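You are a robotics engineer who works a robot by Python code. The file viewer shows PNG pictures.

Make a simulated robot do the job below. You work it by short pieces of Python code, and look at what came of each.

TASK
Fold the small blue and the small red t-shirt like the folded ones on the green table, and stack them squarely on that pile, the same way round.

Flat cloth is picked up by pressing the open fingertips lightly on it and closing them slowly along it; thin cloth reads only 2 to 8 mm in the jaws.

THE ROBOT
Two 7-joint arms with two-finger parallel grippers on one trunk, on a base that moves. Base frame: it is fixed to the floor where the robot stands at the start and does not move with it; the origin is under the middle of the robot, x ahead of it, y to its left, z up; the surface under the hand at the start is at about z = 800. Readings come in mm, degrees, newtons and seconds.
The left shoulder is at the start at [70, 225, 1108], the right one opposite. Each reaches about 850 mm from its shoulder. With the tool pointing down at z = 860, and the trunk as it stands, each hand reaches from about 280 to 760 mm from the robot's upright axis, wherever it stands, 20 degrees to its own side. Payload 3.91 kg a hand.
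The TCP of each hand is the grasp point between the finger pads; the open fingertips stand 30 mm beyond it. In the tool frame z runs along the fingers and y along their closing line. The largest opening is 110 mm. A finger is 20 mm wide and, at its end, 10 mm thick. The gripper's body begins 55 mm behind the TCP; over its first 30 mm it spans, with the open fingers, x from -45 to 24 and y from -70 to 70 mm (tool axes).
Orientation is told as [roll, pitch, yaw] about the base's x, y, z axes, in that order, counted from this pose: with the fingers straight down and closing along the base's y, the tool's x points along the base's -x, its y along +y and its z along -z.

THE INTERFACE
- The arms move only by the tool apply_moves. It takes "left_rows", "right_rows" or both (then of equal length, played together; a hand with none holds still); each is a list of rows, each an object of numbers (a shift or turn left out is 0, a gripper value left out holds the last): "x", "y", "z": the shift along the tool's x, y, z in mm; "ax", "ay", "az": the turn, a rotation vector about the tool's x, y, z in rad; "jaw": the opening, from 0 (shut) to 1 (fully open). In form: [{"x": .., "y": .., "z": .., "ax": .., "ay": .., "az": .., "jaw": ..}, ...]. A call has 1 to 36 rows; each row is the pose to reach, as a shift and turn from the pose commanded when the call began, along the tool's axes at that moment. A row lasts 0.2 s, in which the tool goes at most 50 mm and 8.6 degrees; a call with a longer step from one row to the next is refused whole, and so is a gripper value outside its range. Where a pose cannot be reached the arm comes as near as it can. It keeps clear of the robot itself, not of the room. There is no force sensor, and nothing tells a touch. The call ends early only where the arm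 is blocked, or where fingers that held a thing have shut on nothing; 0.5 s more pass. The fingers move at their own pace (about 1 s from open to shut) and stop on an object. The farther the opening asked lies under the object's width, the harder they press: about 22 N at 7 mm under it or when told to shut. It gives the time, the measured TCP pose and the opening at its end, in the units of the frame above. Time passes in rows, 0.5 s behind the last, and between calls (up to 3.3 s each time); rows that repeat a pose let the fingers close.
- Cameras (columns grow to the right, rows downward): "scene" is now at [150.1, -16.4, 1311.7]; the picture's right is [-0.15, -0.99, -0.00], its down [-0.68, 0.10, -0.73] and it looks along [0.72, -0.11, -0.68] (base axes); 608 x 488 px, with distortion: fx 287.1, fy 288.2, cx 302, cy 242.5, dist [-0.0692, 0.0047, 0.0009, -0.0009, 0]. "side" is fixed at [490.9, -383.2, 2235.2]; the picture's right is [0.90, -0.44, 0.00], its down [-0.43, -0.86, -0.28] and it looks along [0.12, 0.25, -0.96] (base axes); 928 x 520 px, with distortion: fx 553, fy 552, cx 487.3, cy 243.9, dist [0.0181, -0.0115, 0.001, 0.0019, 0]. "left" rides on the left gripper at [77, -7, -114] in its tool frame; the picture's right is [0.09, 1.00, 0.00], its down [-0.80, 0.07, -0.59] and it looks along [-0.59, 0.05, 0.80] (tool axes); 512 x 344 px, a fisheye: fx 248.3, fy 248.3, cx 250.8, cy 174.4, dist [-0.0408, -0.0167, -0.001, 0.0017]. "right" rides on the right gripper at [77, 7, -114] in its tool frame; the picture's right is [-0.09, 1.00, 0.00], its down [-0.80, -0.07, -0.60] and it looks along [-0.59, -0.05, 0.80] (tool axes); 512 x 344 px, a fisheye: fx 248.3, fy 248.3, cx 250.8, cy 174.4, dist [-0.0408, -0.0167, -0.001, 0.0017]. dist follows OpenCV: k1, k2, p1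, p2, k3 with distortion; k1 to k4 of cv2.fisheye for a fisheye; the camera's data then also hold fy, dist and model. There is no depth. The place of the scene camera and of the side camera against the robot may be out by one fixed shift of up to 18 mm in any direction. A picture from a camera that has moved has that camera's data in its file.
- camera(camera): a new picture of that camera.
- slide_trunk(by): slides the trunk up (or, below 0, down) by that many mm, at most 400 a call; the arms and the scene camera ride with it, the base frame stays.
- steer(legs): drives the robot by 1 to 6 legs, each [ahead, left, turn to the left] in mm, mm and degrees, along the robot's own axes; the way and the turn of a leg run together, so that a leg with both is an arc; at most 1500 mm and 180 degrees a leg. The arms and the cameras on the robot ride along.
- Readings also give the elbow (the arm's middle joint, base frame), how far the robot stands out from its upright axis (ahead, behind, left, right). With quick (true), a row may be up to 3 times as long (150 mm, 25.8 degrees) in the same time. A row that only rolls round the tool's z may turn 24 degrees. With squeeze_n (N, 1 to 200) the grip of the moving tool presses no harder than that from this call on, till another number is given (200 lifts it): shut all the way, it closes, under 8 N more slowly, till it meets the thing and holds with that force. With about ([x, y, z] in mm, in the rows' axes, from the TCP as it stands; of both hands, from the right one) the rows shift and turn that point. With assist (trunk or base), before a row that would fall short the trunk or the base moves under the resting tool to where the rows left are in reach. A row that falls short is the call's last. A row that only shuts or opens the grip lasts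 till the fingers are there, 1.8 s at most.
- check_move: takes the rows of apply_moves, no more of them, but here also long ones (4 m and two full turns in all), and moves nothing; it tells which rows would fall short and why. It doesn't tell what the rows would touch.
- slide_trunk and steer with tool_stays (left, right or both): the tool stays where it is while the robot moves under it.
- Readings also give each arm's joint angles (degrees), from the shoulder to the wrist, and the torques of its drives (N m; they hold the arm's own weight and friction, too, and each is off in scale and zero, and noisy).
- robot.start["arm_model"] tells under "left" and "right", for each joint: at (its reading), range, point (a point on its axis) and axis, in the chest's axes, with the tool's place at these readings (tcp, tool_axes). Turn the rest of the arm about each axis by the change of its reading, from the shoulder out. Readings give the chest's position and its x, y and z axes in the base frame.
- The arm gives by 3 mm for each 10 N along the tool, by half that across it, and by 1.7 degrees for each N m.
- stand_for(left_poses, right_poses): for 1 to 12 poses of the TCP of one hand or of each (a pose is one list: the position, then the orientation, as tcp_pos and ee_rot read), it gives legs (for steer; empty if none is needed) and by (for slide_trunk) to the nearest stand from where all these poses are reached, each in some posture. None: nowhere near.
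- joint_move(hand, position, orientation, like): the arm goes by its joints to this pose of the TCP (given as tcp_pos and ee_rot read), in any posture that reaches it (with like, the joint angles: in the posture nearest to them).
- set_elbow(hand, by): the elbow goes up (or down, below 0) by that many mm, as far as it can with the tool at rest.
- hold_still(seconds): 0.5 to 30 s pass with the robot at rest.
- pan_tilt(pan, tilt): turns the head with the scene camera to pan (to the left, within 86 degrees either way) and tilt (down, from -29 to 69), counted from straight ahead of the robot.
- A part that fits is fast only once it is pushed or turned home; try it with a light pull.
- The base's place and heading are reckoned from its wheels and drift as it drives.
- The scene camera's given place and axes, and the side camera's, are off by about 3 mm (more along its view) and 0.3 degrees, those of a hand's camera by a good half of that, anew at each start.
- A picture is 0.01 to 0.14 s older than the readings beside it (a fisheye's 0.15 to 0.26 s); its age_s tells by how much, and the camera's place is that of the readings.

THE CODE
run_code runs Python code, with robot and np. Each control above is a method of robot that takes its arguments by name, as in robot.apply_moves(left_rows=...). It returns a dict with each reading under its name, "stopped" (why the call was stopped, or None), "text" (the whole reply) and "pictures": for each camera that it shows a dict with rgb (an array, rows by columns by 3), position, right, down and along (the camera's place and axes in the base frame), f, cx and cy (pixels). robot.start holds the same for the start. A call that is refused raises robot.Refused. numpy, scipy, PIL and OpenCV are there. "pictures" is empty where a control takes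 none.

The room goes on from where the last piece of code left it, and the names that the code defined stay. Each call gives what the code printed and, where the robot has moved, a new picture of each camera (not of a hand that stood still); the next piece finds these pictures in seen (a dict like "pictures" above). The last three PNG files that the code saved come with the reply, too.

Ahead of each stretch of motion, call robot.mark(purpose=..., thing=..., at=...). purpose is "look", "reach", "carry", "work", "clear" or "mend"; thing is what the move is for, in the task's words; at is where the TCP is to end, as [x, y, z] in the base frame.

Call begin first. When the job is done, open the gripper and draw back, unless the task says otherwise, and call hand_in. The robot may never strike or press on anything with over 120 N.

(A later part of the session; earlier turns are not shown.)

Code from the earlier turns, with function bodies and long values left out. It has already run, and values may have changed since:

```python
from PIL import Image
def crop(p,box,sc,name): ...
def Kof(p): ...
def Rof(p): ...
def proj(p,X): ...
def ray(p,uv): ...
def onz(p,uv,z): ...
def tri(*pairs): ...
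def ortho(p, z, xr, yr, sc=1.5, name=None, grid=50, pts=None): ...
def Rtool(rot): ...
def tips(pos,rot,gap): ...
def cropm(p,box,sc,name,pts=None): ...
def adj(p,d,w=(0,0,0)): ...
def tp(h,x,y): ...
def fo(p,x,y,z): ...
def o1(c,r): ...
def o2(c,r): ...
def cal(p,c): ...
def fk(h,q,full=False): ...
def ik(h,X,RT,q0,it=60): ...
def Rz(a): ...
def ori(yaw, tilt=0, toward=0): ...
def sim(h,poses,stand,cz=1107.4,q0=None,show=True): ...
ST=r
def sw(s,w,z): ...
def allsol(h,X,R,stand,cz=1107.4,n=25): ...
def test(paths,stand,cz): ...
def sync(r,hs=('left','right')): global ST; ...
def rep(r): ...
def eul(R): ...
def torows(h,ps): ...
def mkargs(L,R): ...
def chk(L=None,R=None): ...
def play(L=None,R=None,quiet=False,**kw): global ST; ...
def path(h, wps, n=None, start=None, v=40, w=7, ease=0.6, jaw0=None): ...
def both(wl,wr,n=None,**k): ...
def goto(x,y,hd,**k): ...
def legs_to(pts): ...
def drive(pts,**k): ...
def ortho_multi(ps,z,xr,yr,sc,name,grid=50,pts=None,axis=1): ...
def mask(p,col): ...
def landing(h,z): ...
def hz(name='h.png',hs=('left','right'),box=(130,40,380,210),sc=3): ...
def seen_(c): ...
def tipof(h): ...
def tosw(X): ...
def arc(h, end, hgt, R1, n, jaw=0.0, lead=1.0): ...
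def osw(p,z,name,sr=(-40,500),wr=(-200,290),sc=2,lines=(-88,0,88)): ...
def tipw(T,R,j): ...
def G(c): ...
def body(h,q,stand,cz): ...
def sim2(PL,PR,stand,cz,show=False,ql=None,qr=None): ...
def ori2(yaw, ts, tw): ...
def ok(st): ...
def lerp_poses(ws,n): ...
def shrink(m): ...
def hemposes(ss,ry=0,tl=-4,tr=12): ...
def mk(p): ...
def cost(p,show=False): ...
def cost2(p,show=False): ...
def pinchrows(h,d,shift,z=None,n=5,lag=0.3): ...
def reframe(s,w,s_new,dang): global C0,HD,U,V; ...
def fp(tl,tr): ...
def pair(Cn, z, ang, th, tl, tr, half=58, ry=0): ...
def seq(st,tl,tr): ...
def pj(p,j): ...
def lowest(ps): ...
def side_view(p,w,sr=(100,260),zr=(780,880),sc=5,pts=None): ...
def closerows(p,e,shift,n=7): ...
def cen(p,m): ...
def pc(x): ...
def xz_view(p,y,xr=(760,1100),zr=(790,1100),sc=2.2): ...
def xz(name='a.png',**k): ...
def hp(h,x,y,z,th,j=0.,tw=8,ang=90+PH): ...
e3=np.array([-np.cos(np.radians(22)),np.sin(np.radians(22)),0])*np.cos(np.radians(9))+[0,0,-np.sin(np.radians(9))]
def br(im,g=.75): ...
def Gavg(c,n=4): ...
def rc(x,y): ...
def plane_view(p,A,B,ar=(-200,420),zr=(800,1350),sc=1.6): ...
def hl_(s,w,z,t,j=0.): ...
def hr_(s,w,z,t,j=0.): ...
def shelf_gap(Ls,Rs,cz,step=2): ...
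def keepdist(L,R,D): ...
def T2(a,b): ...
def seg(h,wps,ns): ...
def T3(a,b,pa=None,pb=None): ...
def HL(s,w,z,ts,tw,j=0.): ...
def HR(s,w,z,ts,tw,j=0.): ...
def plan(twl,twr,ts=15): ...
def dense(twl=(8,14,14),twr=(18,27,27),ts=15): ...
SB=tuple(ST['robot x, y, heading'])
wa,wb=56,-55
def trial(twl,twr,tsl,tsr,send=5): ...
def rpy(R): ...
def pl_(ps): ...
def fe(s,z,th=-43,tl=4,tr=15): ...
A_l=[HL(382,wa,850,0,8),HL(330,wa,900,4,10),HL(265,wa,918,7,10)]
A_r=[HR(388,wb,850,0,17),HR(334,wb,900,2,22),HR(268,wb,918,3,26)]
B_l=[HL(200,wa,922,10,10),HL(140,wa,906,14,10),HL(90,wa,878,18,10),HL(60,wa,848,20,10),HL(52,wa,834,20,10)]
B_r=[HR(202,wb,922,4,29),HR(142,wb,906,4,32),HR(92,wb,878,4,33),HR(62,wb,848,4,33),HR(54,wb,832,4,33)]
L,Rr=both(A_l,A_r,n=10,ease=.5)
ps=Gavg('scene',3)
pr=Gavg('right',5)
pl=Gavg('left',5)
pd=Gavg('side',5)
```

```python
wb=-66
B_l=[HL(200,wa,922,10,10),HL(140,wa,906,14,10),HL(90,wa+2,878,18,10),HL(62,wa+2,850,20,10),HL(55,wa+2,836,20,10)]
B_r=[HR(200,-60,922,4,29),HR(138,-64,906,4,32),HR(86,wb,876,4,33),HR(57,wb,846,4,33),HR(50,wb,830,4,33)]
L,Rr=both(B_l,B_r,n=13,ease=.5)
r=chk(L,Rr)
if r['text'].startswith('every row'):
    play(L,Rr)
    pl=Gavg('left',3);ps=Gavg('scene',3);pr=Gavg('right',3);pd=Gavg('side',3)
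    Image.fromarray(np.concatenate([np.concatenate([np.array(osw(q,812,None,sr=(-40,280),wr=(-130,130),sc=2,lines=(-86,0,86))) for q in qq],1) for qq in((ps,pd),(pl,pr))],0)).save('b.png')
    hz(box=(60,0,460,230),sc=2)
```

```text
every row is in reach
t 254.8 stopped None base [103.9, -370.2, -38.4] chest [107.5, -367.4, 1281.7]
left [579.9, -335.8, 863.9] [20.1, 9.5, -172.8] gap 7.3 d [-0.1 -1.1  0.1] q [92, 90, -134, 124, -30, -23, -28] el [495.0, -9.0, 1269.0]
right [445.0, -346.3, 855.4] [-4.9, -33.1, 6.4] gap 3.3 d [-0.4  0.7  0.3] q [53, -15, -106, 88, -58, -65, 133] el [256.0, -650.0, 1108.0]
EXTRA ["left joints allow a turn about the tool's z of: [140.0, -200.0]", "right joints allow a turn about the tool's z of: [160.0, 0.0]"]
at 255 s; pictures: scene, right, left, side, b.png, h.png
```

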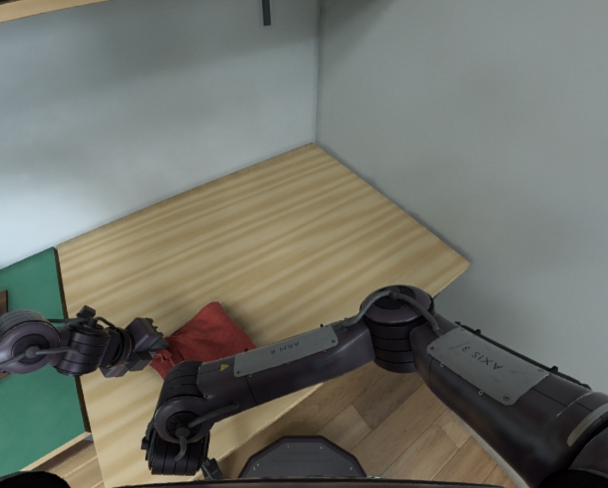

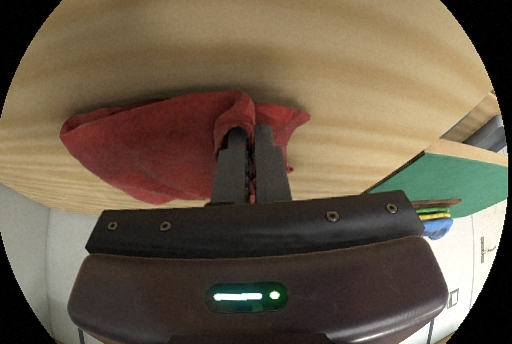

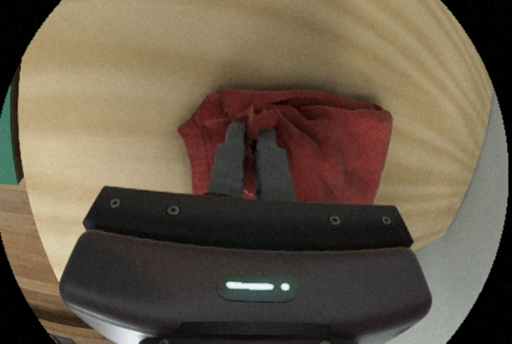

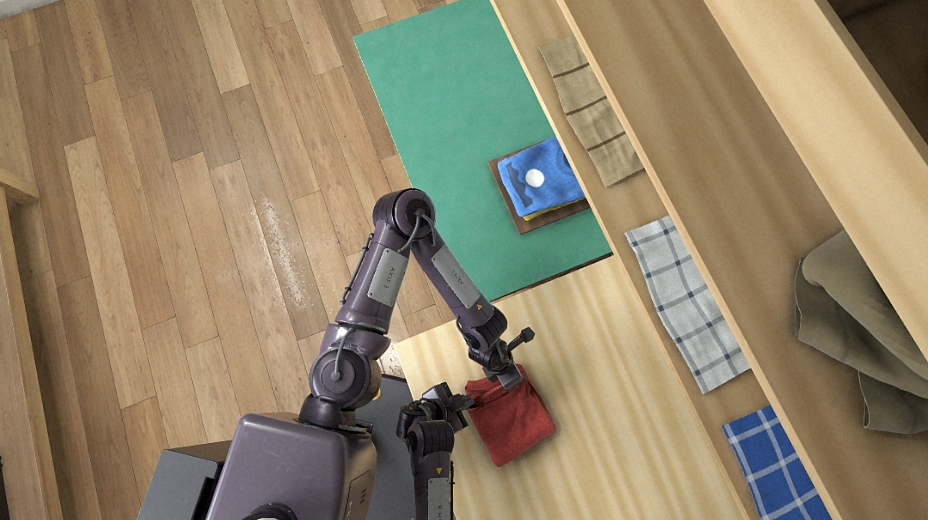

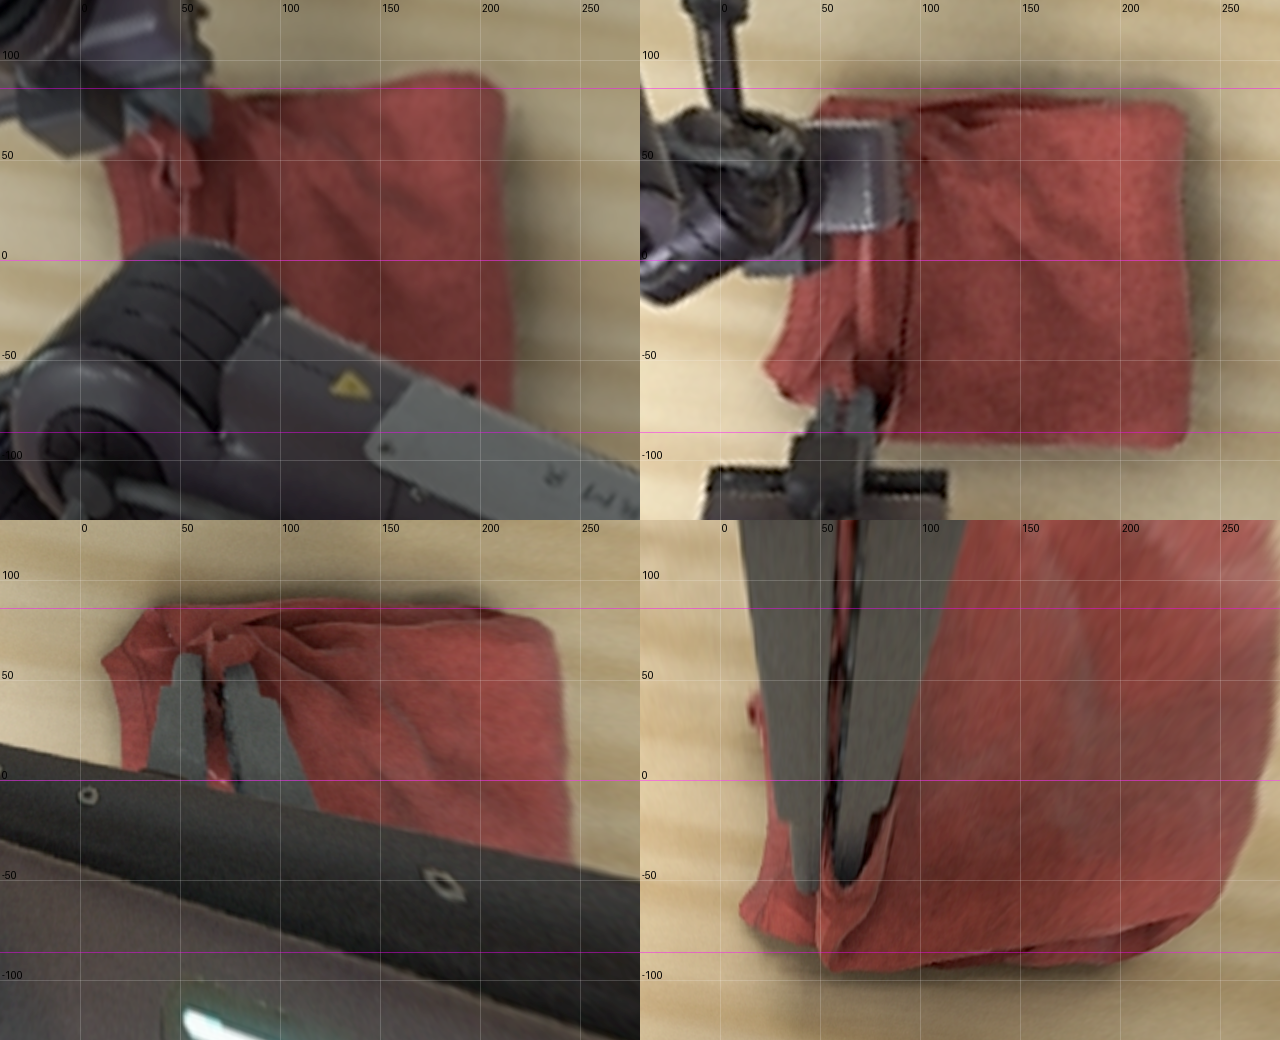

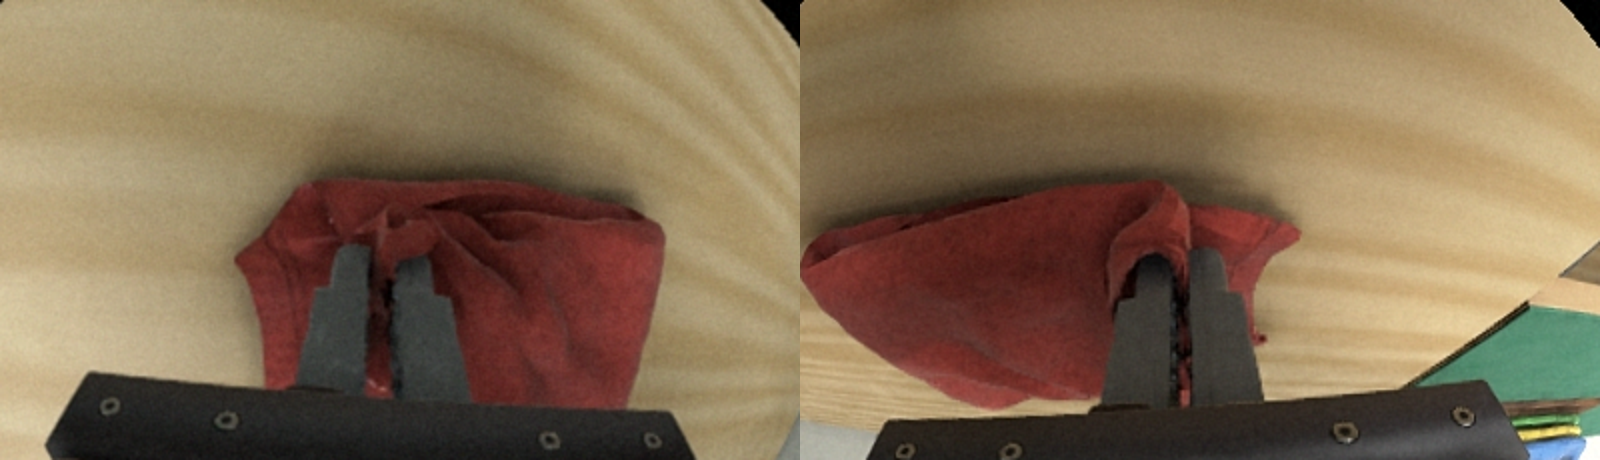

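```python
wl=[HL(50,wa+2,833,20,10,0),HL(32,wa+2,834,20,10,.32),HL(2,wa+2,833,18,10,.32),HL(0,wa+6,895,8,8,.32)]
wr=[HR(47,wb,828,2,33,0),HR(30,wb,828,-4,33,.32),HR(4,wb,828,-11,31,.32),HR(8,wb-6,892,-16,28,.32)]
L=seg('left',wl,(1,4,3,4));Rr=seg('right',wr,(1,4,3,4))
r=chk(L,Rr);print(np.round(lowest(L)),np.round(lowest(Rr)))
if r['text'].startswith('every row'):
    robot.mark(purpose="clear",thing="hem of the small red t-shirt",at=[float(v) for v in L[-1][0]])
    play(L,Rr)
    pl=Gavg('left',3);ps=Gavg('scene',3);pr=Gavg('right',3);pd=Gavg('side',3)
    Image.fromarray(np.concatenate([np.concatenate([np.array(osw(q,815,None,sr=(-40,280),wr=(-130,130),sc=2,lines=(-86,0,86))) for q in qq],1) for qq in((ps,pd),(pl,pr))],0)).save('b.png')
    hz(box=(60,0,460,230),sc=2)
```

```text
every row is in reach
[828. 827. 825. 824. 823. 823. 823. 823. 840. 856. 873. 890.] [822. 822. 822. 822. 821. 820. 819. 818. 833. 849. 864. 880.]
t 257.7 stopped None base [103.9, -370.2, -38.4] chest [107.5, -367.9, 1282.0]
left [581.9, -285.8, 924.9] [8.2, 8.2, -175.1] gap 35.3 d [ 0.1 -0.4  0.5] q [85, 97, -109, 130, -60, -20, -20] el [468.0, 13.0, 1277.0]
right [439.6, -314.2, 917.4] [18.1, -26.9, -4.5] gap 34.6 d [ 0.1  0.2 -0.1] q [55, -10, -95, 98, -58, -50, 136] el [248.0, -680.0, 1111.0]
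EXTRA ["left joints allow a turn about the tool's z of: [150.0, -190.0]", "right joints allow a turn about the tool's z of: [130.0, -90.0]"]
at 258 s; pictures: scene, right, left, side, b.png, h.png
```

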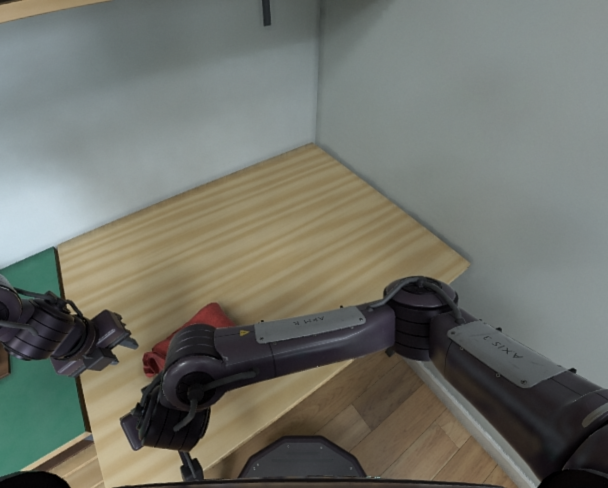

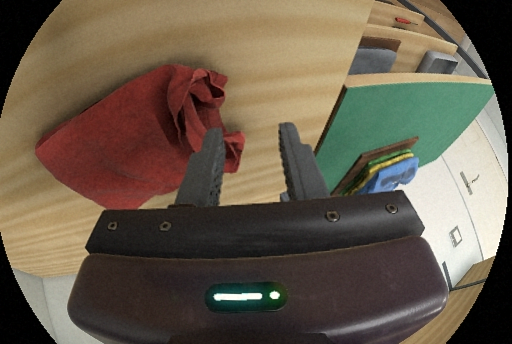

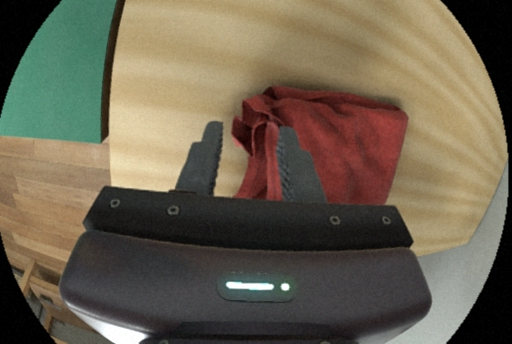

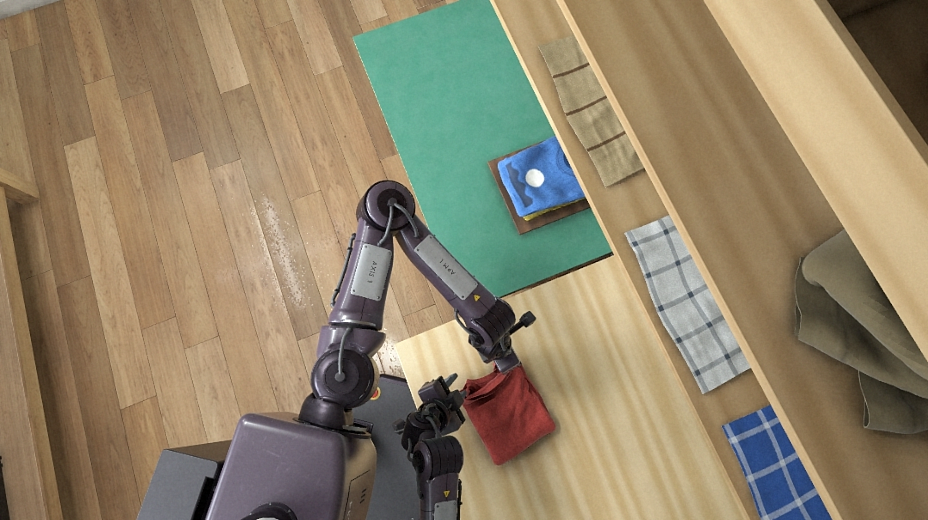

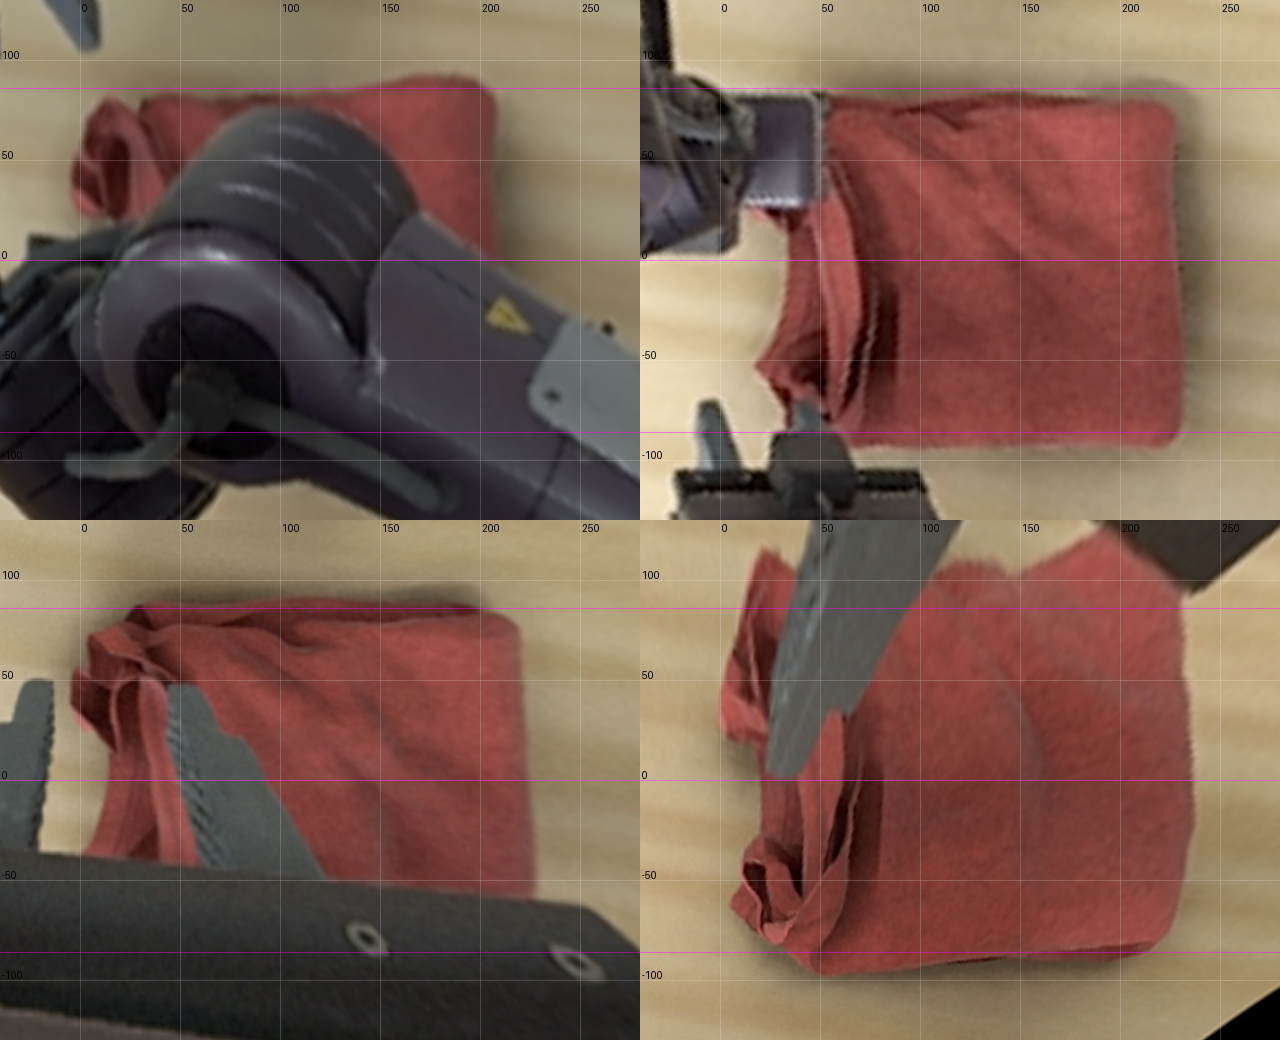

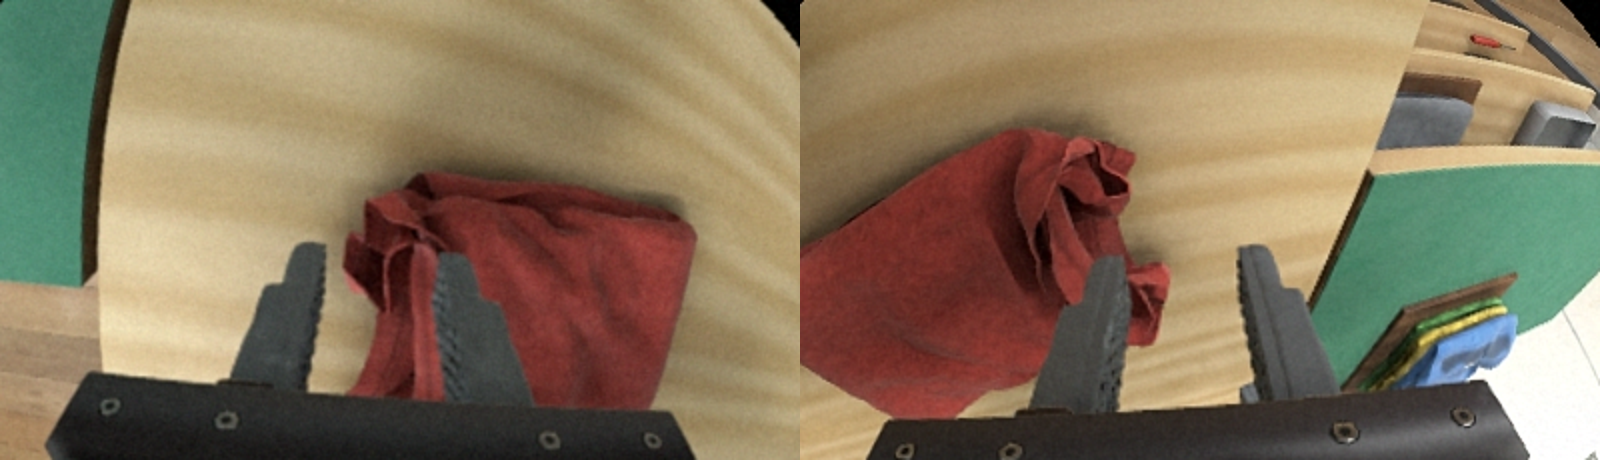

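```python
pr=Gavg('right',5);pl=Gavg('left',5);pd=Gavg('side',5)
cropm(pr,(140,50,270,200),7,'h.png');cropm(pl,(215,80,345,205),7,'a.png');cropm(pd,(450,350,570,470),8,'d.png')
```

```text
at 258 s; pictures: h.png, a.png, d.png
```

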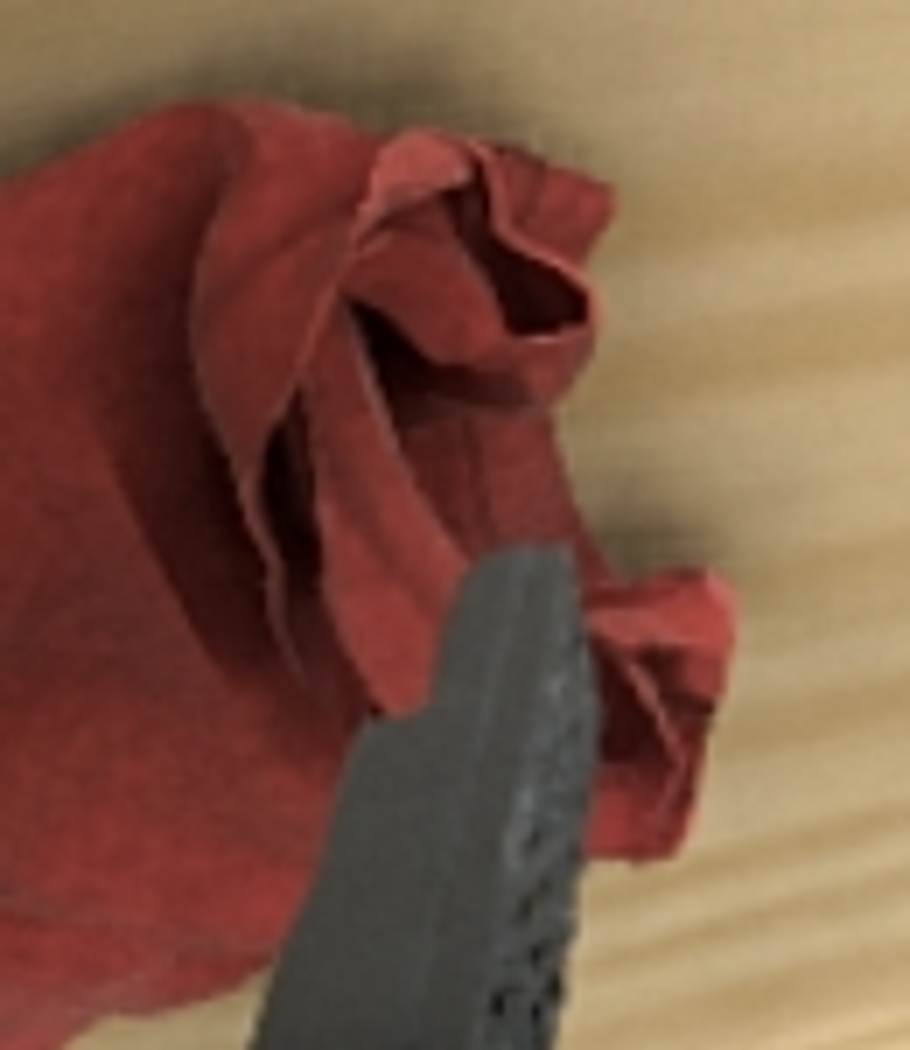

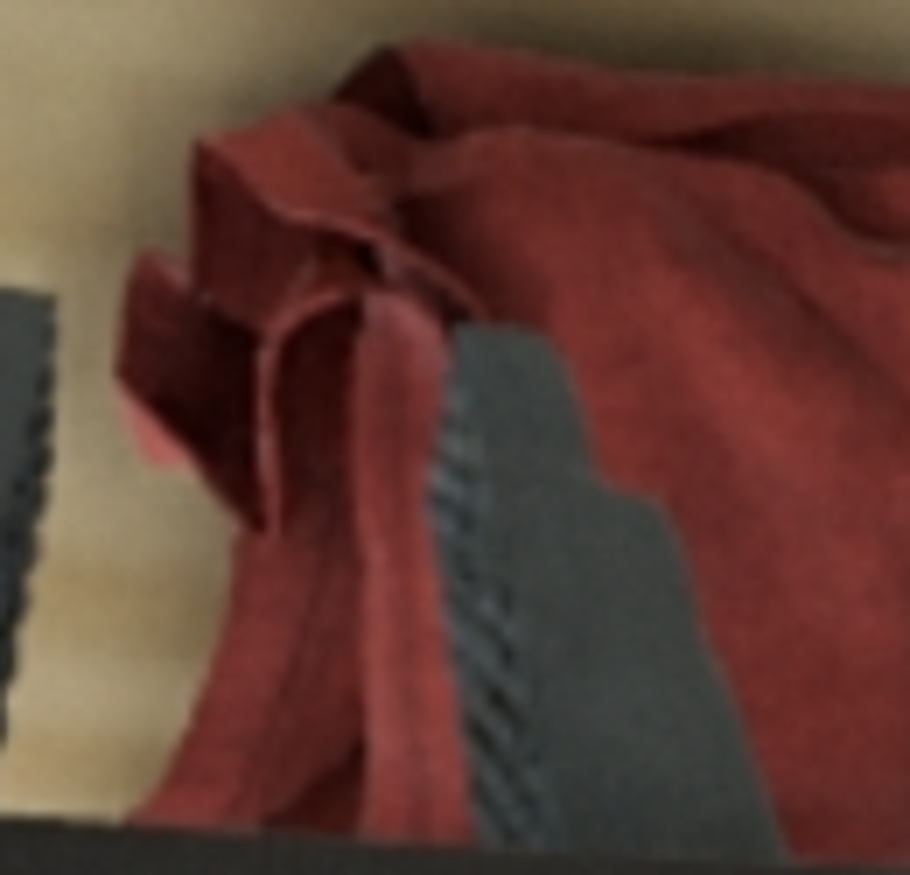

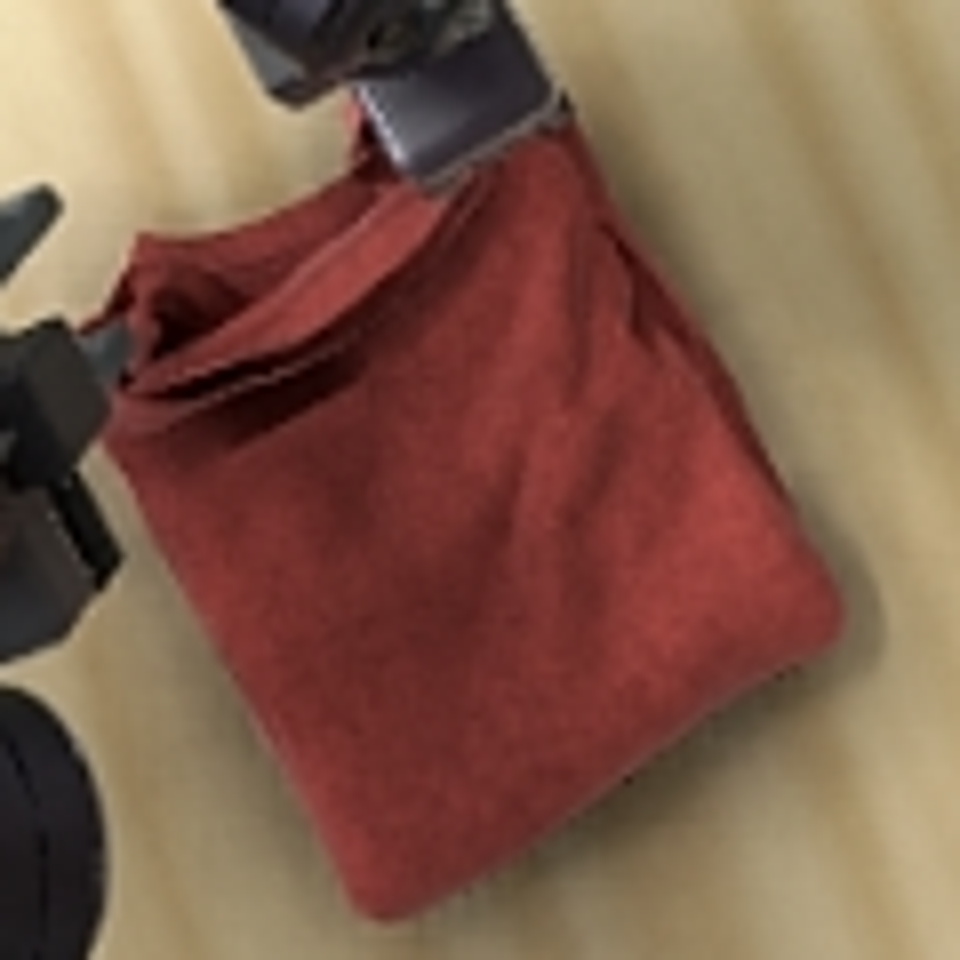

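```python
wl=[HL(55,35,900,14,4,0),HL(98,-12,872,20,0,0),HL(92,-22,836,22,0,0)]
wr=[HR(110,-125,925,-16,26,.4),HR(210,-130,925,-25,22,.5),HR(250,-110,915,-32,20,.55)]
L,Rr=both(wl,wr,n=11,ease=.4)
st=L[-1]
L2=path('left',[HL(60,-22,831,22,0,0),HL(22,-22,826,22,0,0),HL(8,-22,830,22,0,0)],n=7,start=st,ease=.3)
L2+=path('left',[HL(5,-10,880,14,0,.1)],n=3,start=L2[-1],ease=.3)
L+=L2;Rr+=[Rr[-1]]*len(L2)
r=chk(L,Rr);QL=ST['left_joint angles'];QR=ST['right_joint angles'];o=sim2(L,Rr,SB,1281);print(o);print(np.round(lowest(L)))
```

```text
every row is in reach
[(0, 0, 88), (0, 0, 96), (0, 0, 105), (0, 0, 109), (0, 0, 105), (0, 0, 98), (0, 0, 98), (0, 0, 108), (0, 0, 119), (0, 0, 127), (0, 0, 136), (0, 0, 144), (0, 0, 154), (0, 0, 166), (0, 0, 179), (0, 0, 191), (0, 0, 202), (0, 0, 212), (0, 0, 211), (0, 0, 211), (0, 0, 207)]
[892. 894. 895. 897. 895. 888. 878. 868. 856. 844. 832. 831. 829. 827.
 824. 823. 823. 826. 841. 861. 876.]
at 258 s; pictures: scene, side
```

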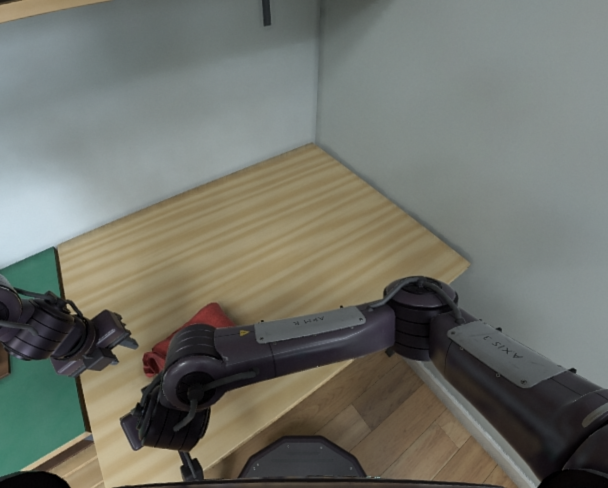

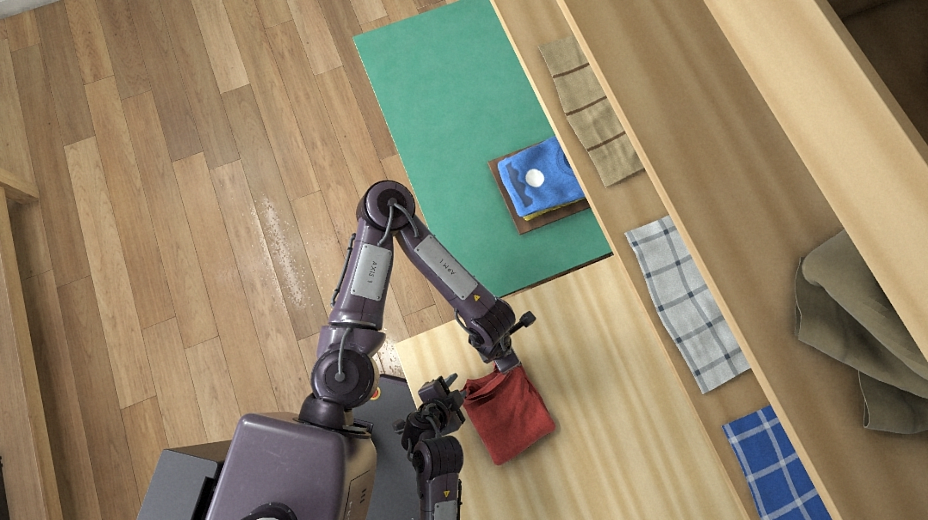

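```python
robot.mark(purpose="reach",thing="standing hem of the small red t-shirt",at=[float(v) for v in L[10][0]])
play(L[:11],Rr[:11])
hz(box=(60,0,460,230),sc=2)
pr=Gavg('right',4);Image.fromarray(np.array(side_view(pr,-22,sr=(-20,240),zr=(780,900),sc=4))).save('b.png')
```

```text
t 260.6 stopped None base [103.9, -370.2, -38.4] chest [107.1, -369.4, 1281.2]
left [508.2, -375.7, 863.6] [22.0, -0.1, -176.1] gap 0.0 d [ 0.5 -0.3 -0.2] q [72, 84, -115, 129, -32, -21, -21] el [514.0, -27.0, 1259.0]
right [421.7, -565.5, 939.9] [33.7, -16.9, -7.0] gap 58.7 d [-0.2  0.2  1. ] q [56, 36, -76, 110, -60, -8, 115] el [90.0, -846.0, 1143.0]
EXTRA ["left joints allow a turn about the tool's z of: [150.0, -190.0]", "right joints allow a turn about the tool's z of: [60.0, -320.0]"]
at 261 s; pictures: scene, right, left, side, h.png, b.png
```

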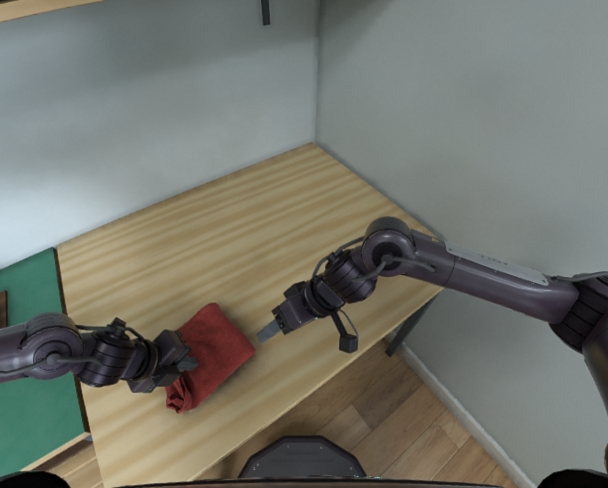

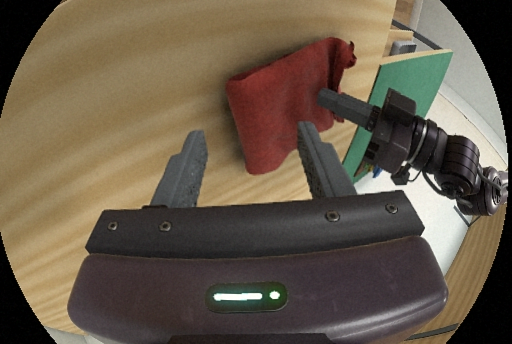

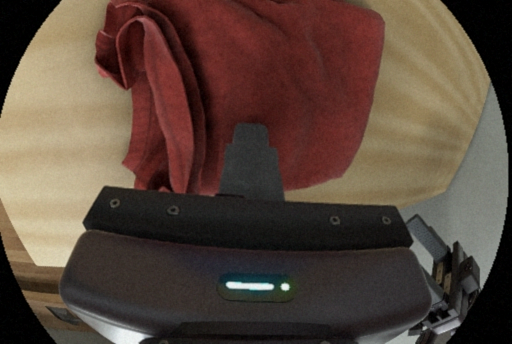

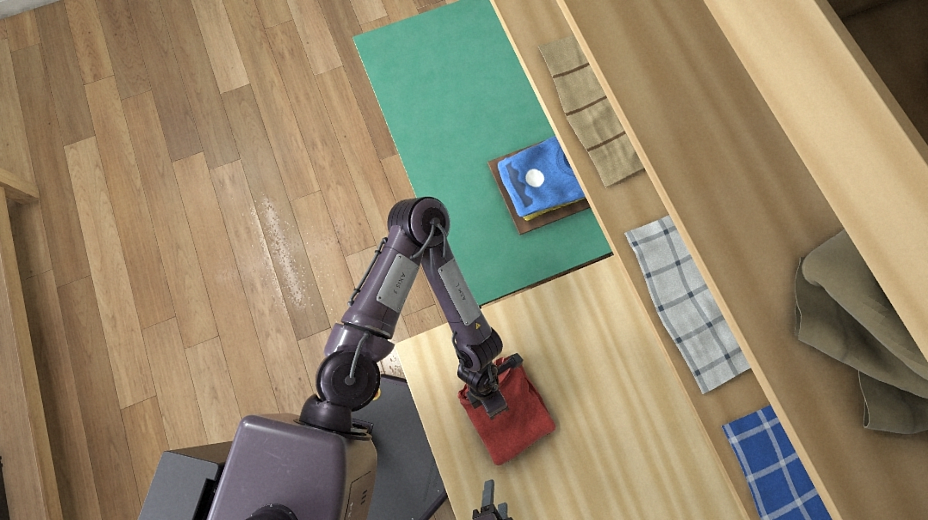

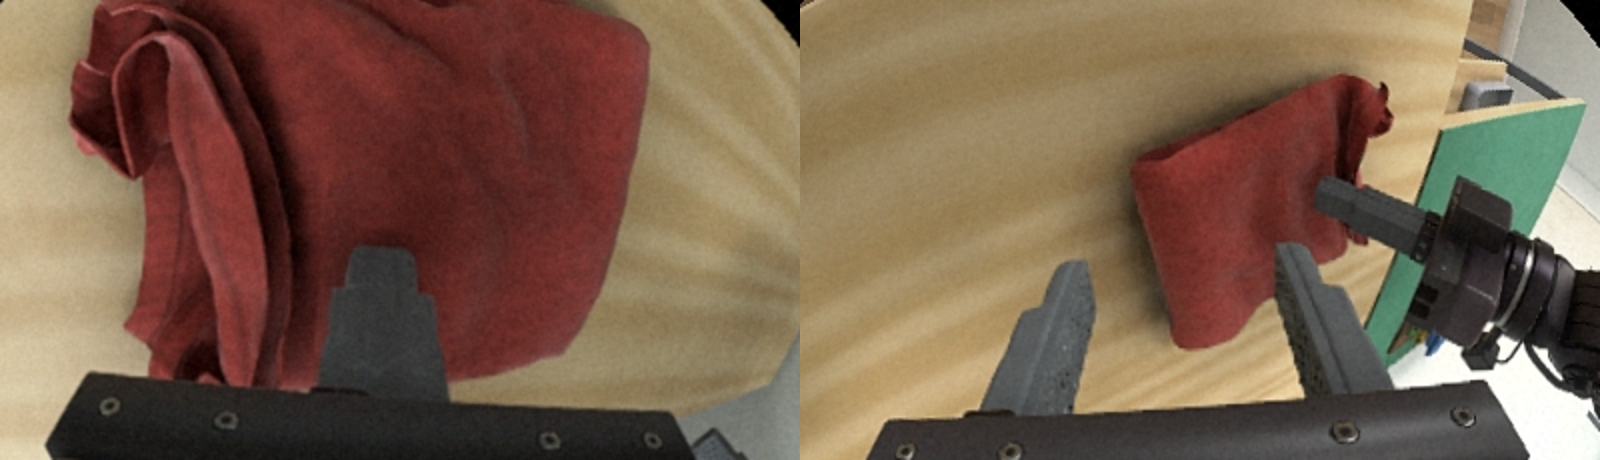

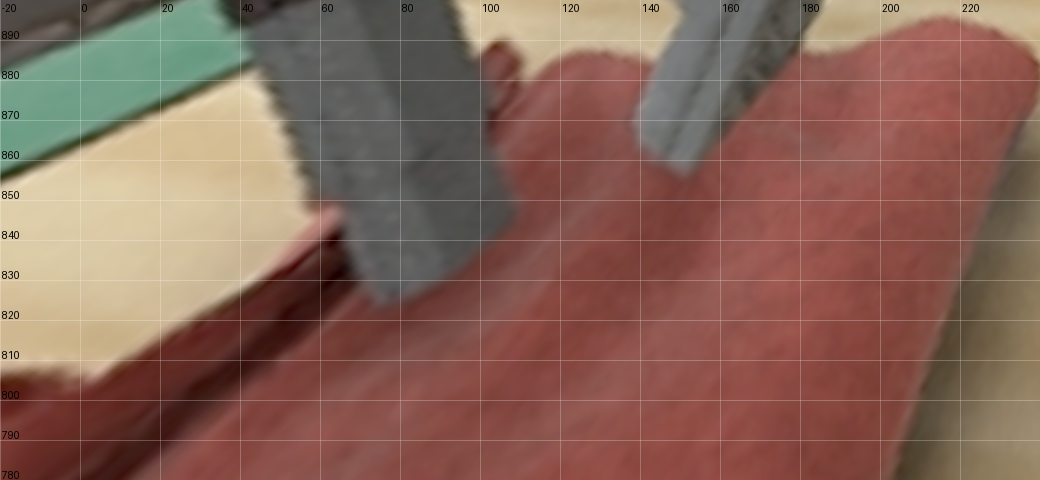

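```python
L2=path('left',[HL(62,-22,829,22,0,0),HL(28,-22,823,22,0,0),HL(12,-22,826,22,0,0)],n=7,ease=.3)
L2+=path('left',[HL(10,-5,885,12,0,.1)],n=3,start=L2[-1],ease=.3)
r=chk(L2,None)
robot.mark(purpose="work",thing="smooth the hem of the small red t-shirt",at=[float(v) for v in L2[6][0]])
play(L2,None)
pl=Gavg('left',3);ps=Gavg('scene',3);pr=Gavg('right',3);pd=Gavg('side',3)
Image.fromarray(np.concatenate([np.concatenate([np.array(osw(q,815,None,sr=(-40,280),wr=(-130,130),sc=2,lines=(-86,0,86))) for q in qq],1) for qq in((ps,pd),(pl,pr))],0)).save('b.png')
hz(box=(60,0,460,230),sc=2)
```

```text
every row is in reach
t 263.2 stopped None base [103.9, -370.2, -38.3] chest [106.8, -368.9, 1281.1]
left [519.9, -297.7, 914.6] [11.9, 0.1, -176.1] gap 10.9 d [ 0.3 -0.2  0.3] q [76, 99, -105, 136, -55, -16, -19] el [460.0, 18.0, 1283.0]
right [422.1, -565.4, 939.1] [33.6, -16.9, -7.1] gap 58.7 d [0.2 0.3 0.2] q [57, 36, -77, 110, -59, -7, 115] el [91.0, -847.0, 1146.0]
EXTRA ["left joints allow a turn about the tool's z of: [150.0, -190.0]"]
at 263 s; pictures: scene, left, side, b.png, h.png
```

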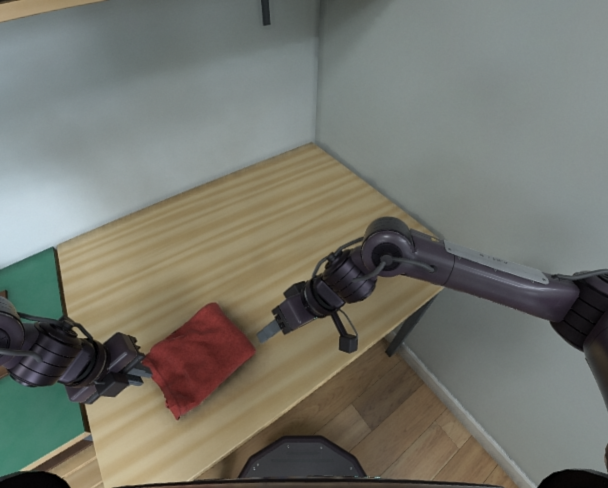

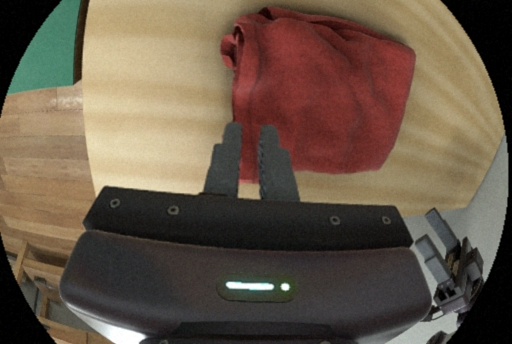

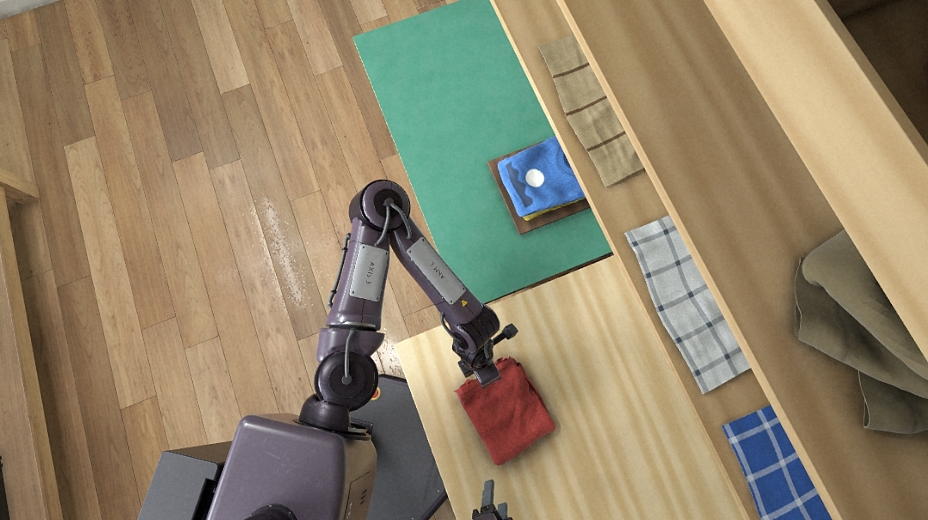

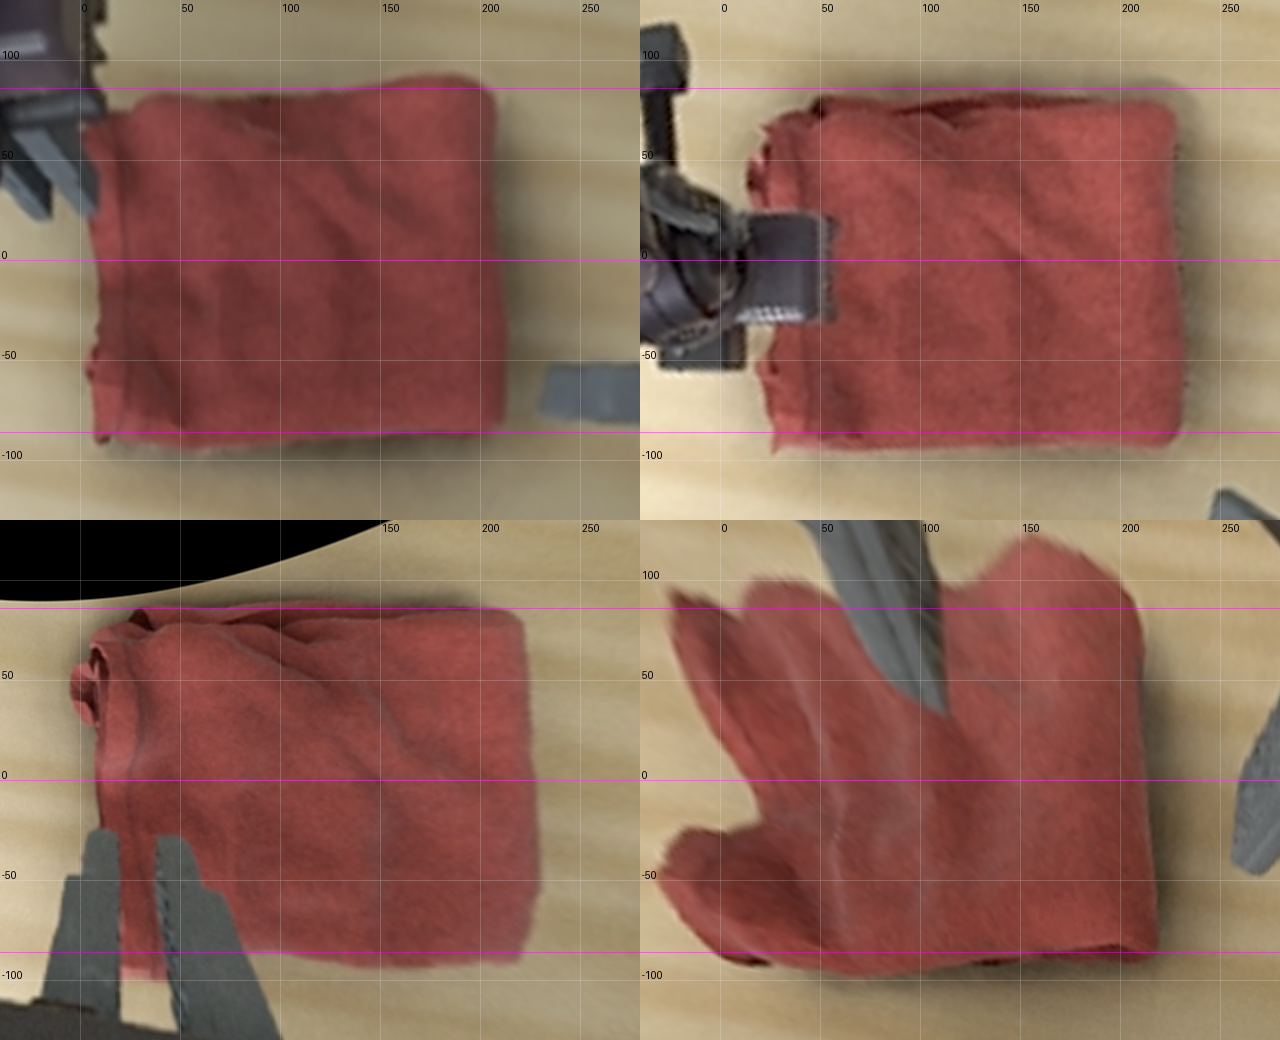

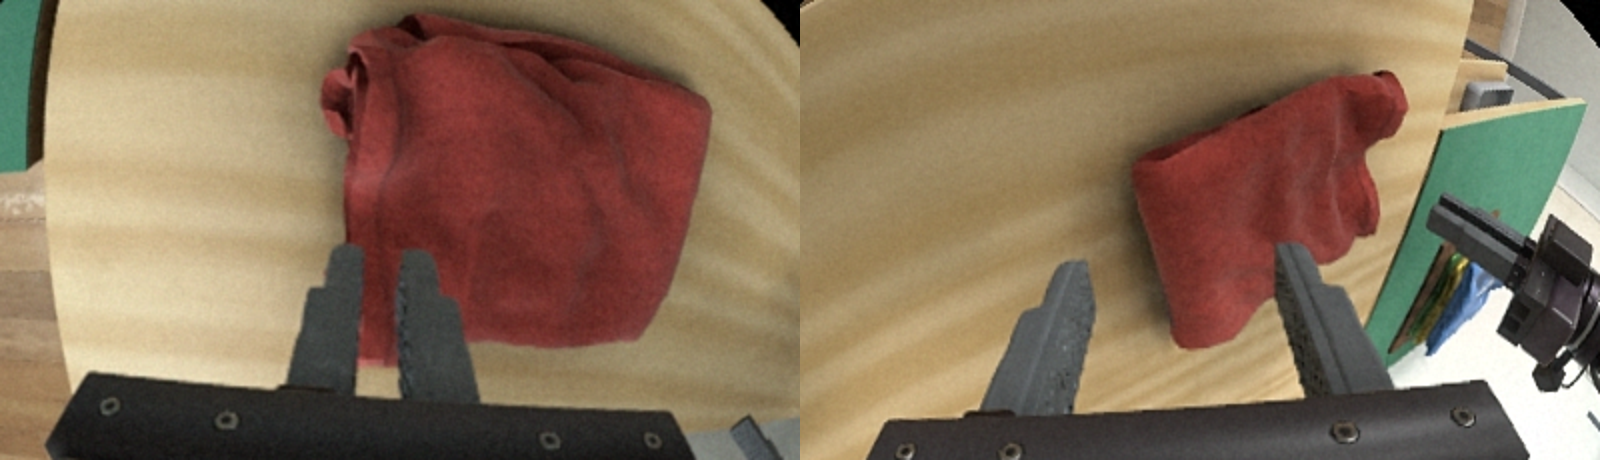

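```python
print(e3,np.linalg.norm(e3))
hdb=np.radians(-16.5);Vb=np.array([np.cos(hdb),np.sin(hdb)]);Ub=np.array([Vb[1],-Vb[0]]);print(e3[:2]@Ub,e3[:2]@Vb,e3[2])
pl=Gavg('left',4);ps=Gavg('scene',4);pr=Gavg('right',4)
ims=[np.array(side_view(pr,-86,sr=(100,240),zr=(785,860),sc=6)),np.array(side_view(ps,-86,sr=(100,240),zr=(785,860),sc=6))]
Image.fromarray(np.concatenate(ims,0)).save('b.png')
Image.fromarray(np.concatenate([np.array(osw(q,z,None,sr=(120,250),wr=(-120,120),sc=3,lines=(-56,0,56))) for q,z in((ps,812),(pl,825),(pr,812))],1)).save('c.png')
```

```text
[-0.91576868  0.36999456 -0.15643447] 1.0
-0.09466573225979222 -0.9831412193999874 -0.15643446504023087
at 263 s; pictures: b.png, c.png
```

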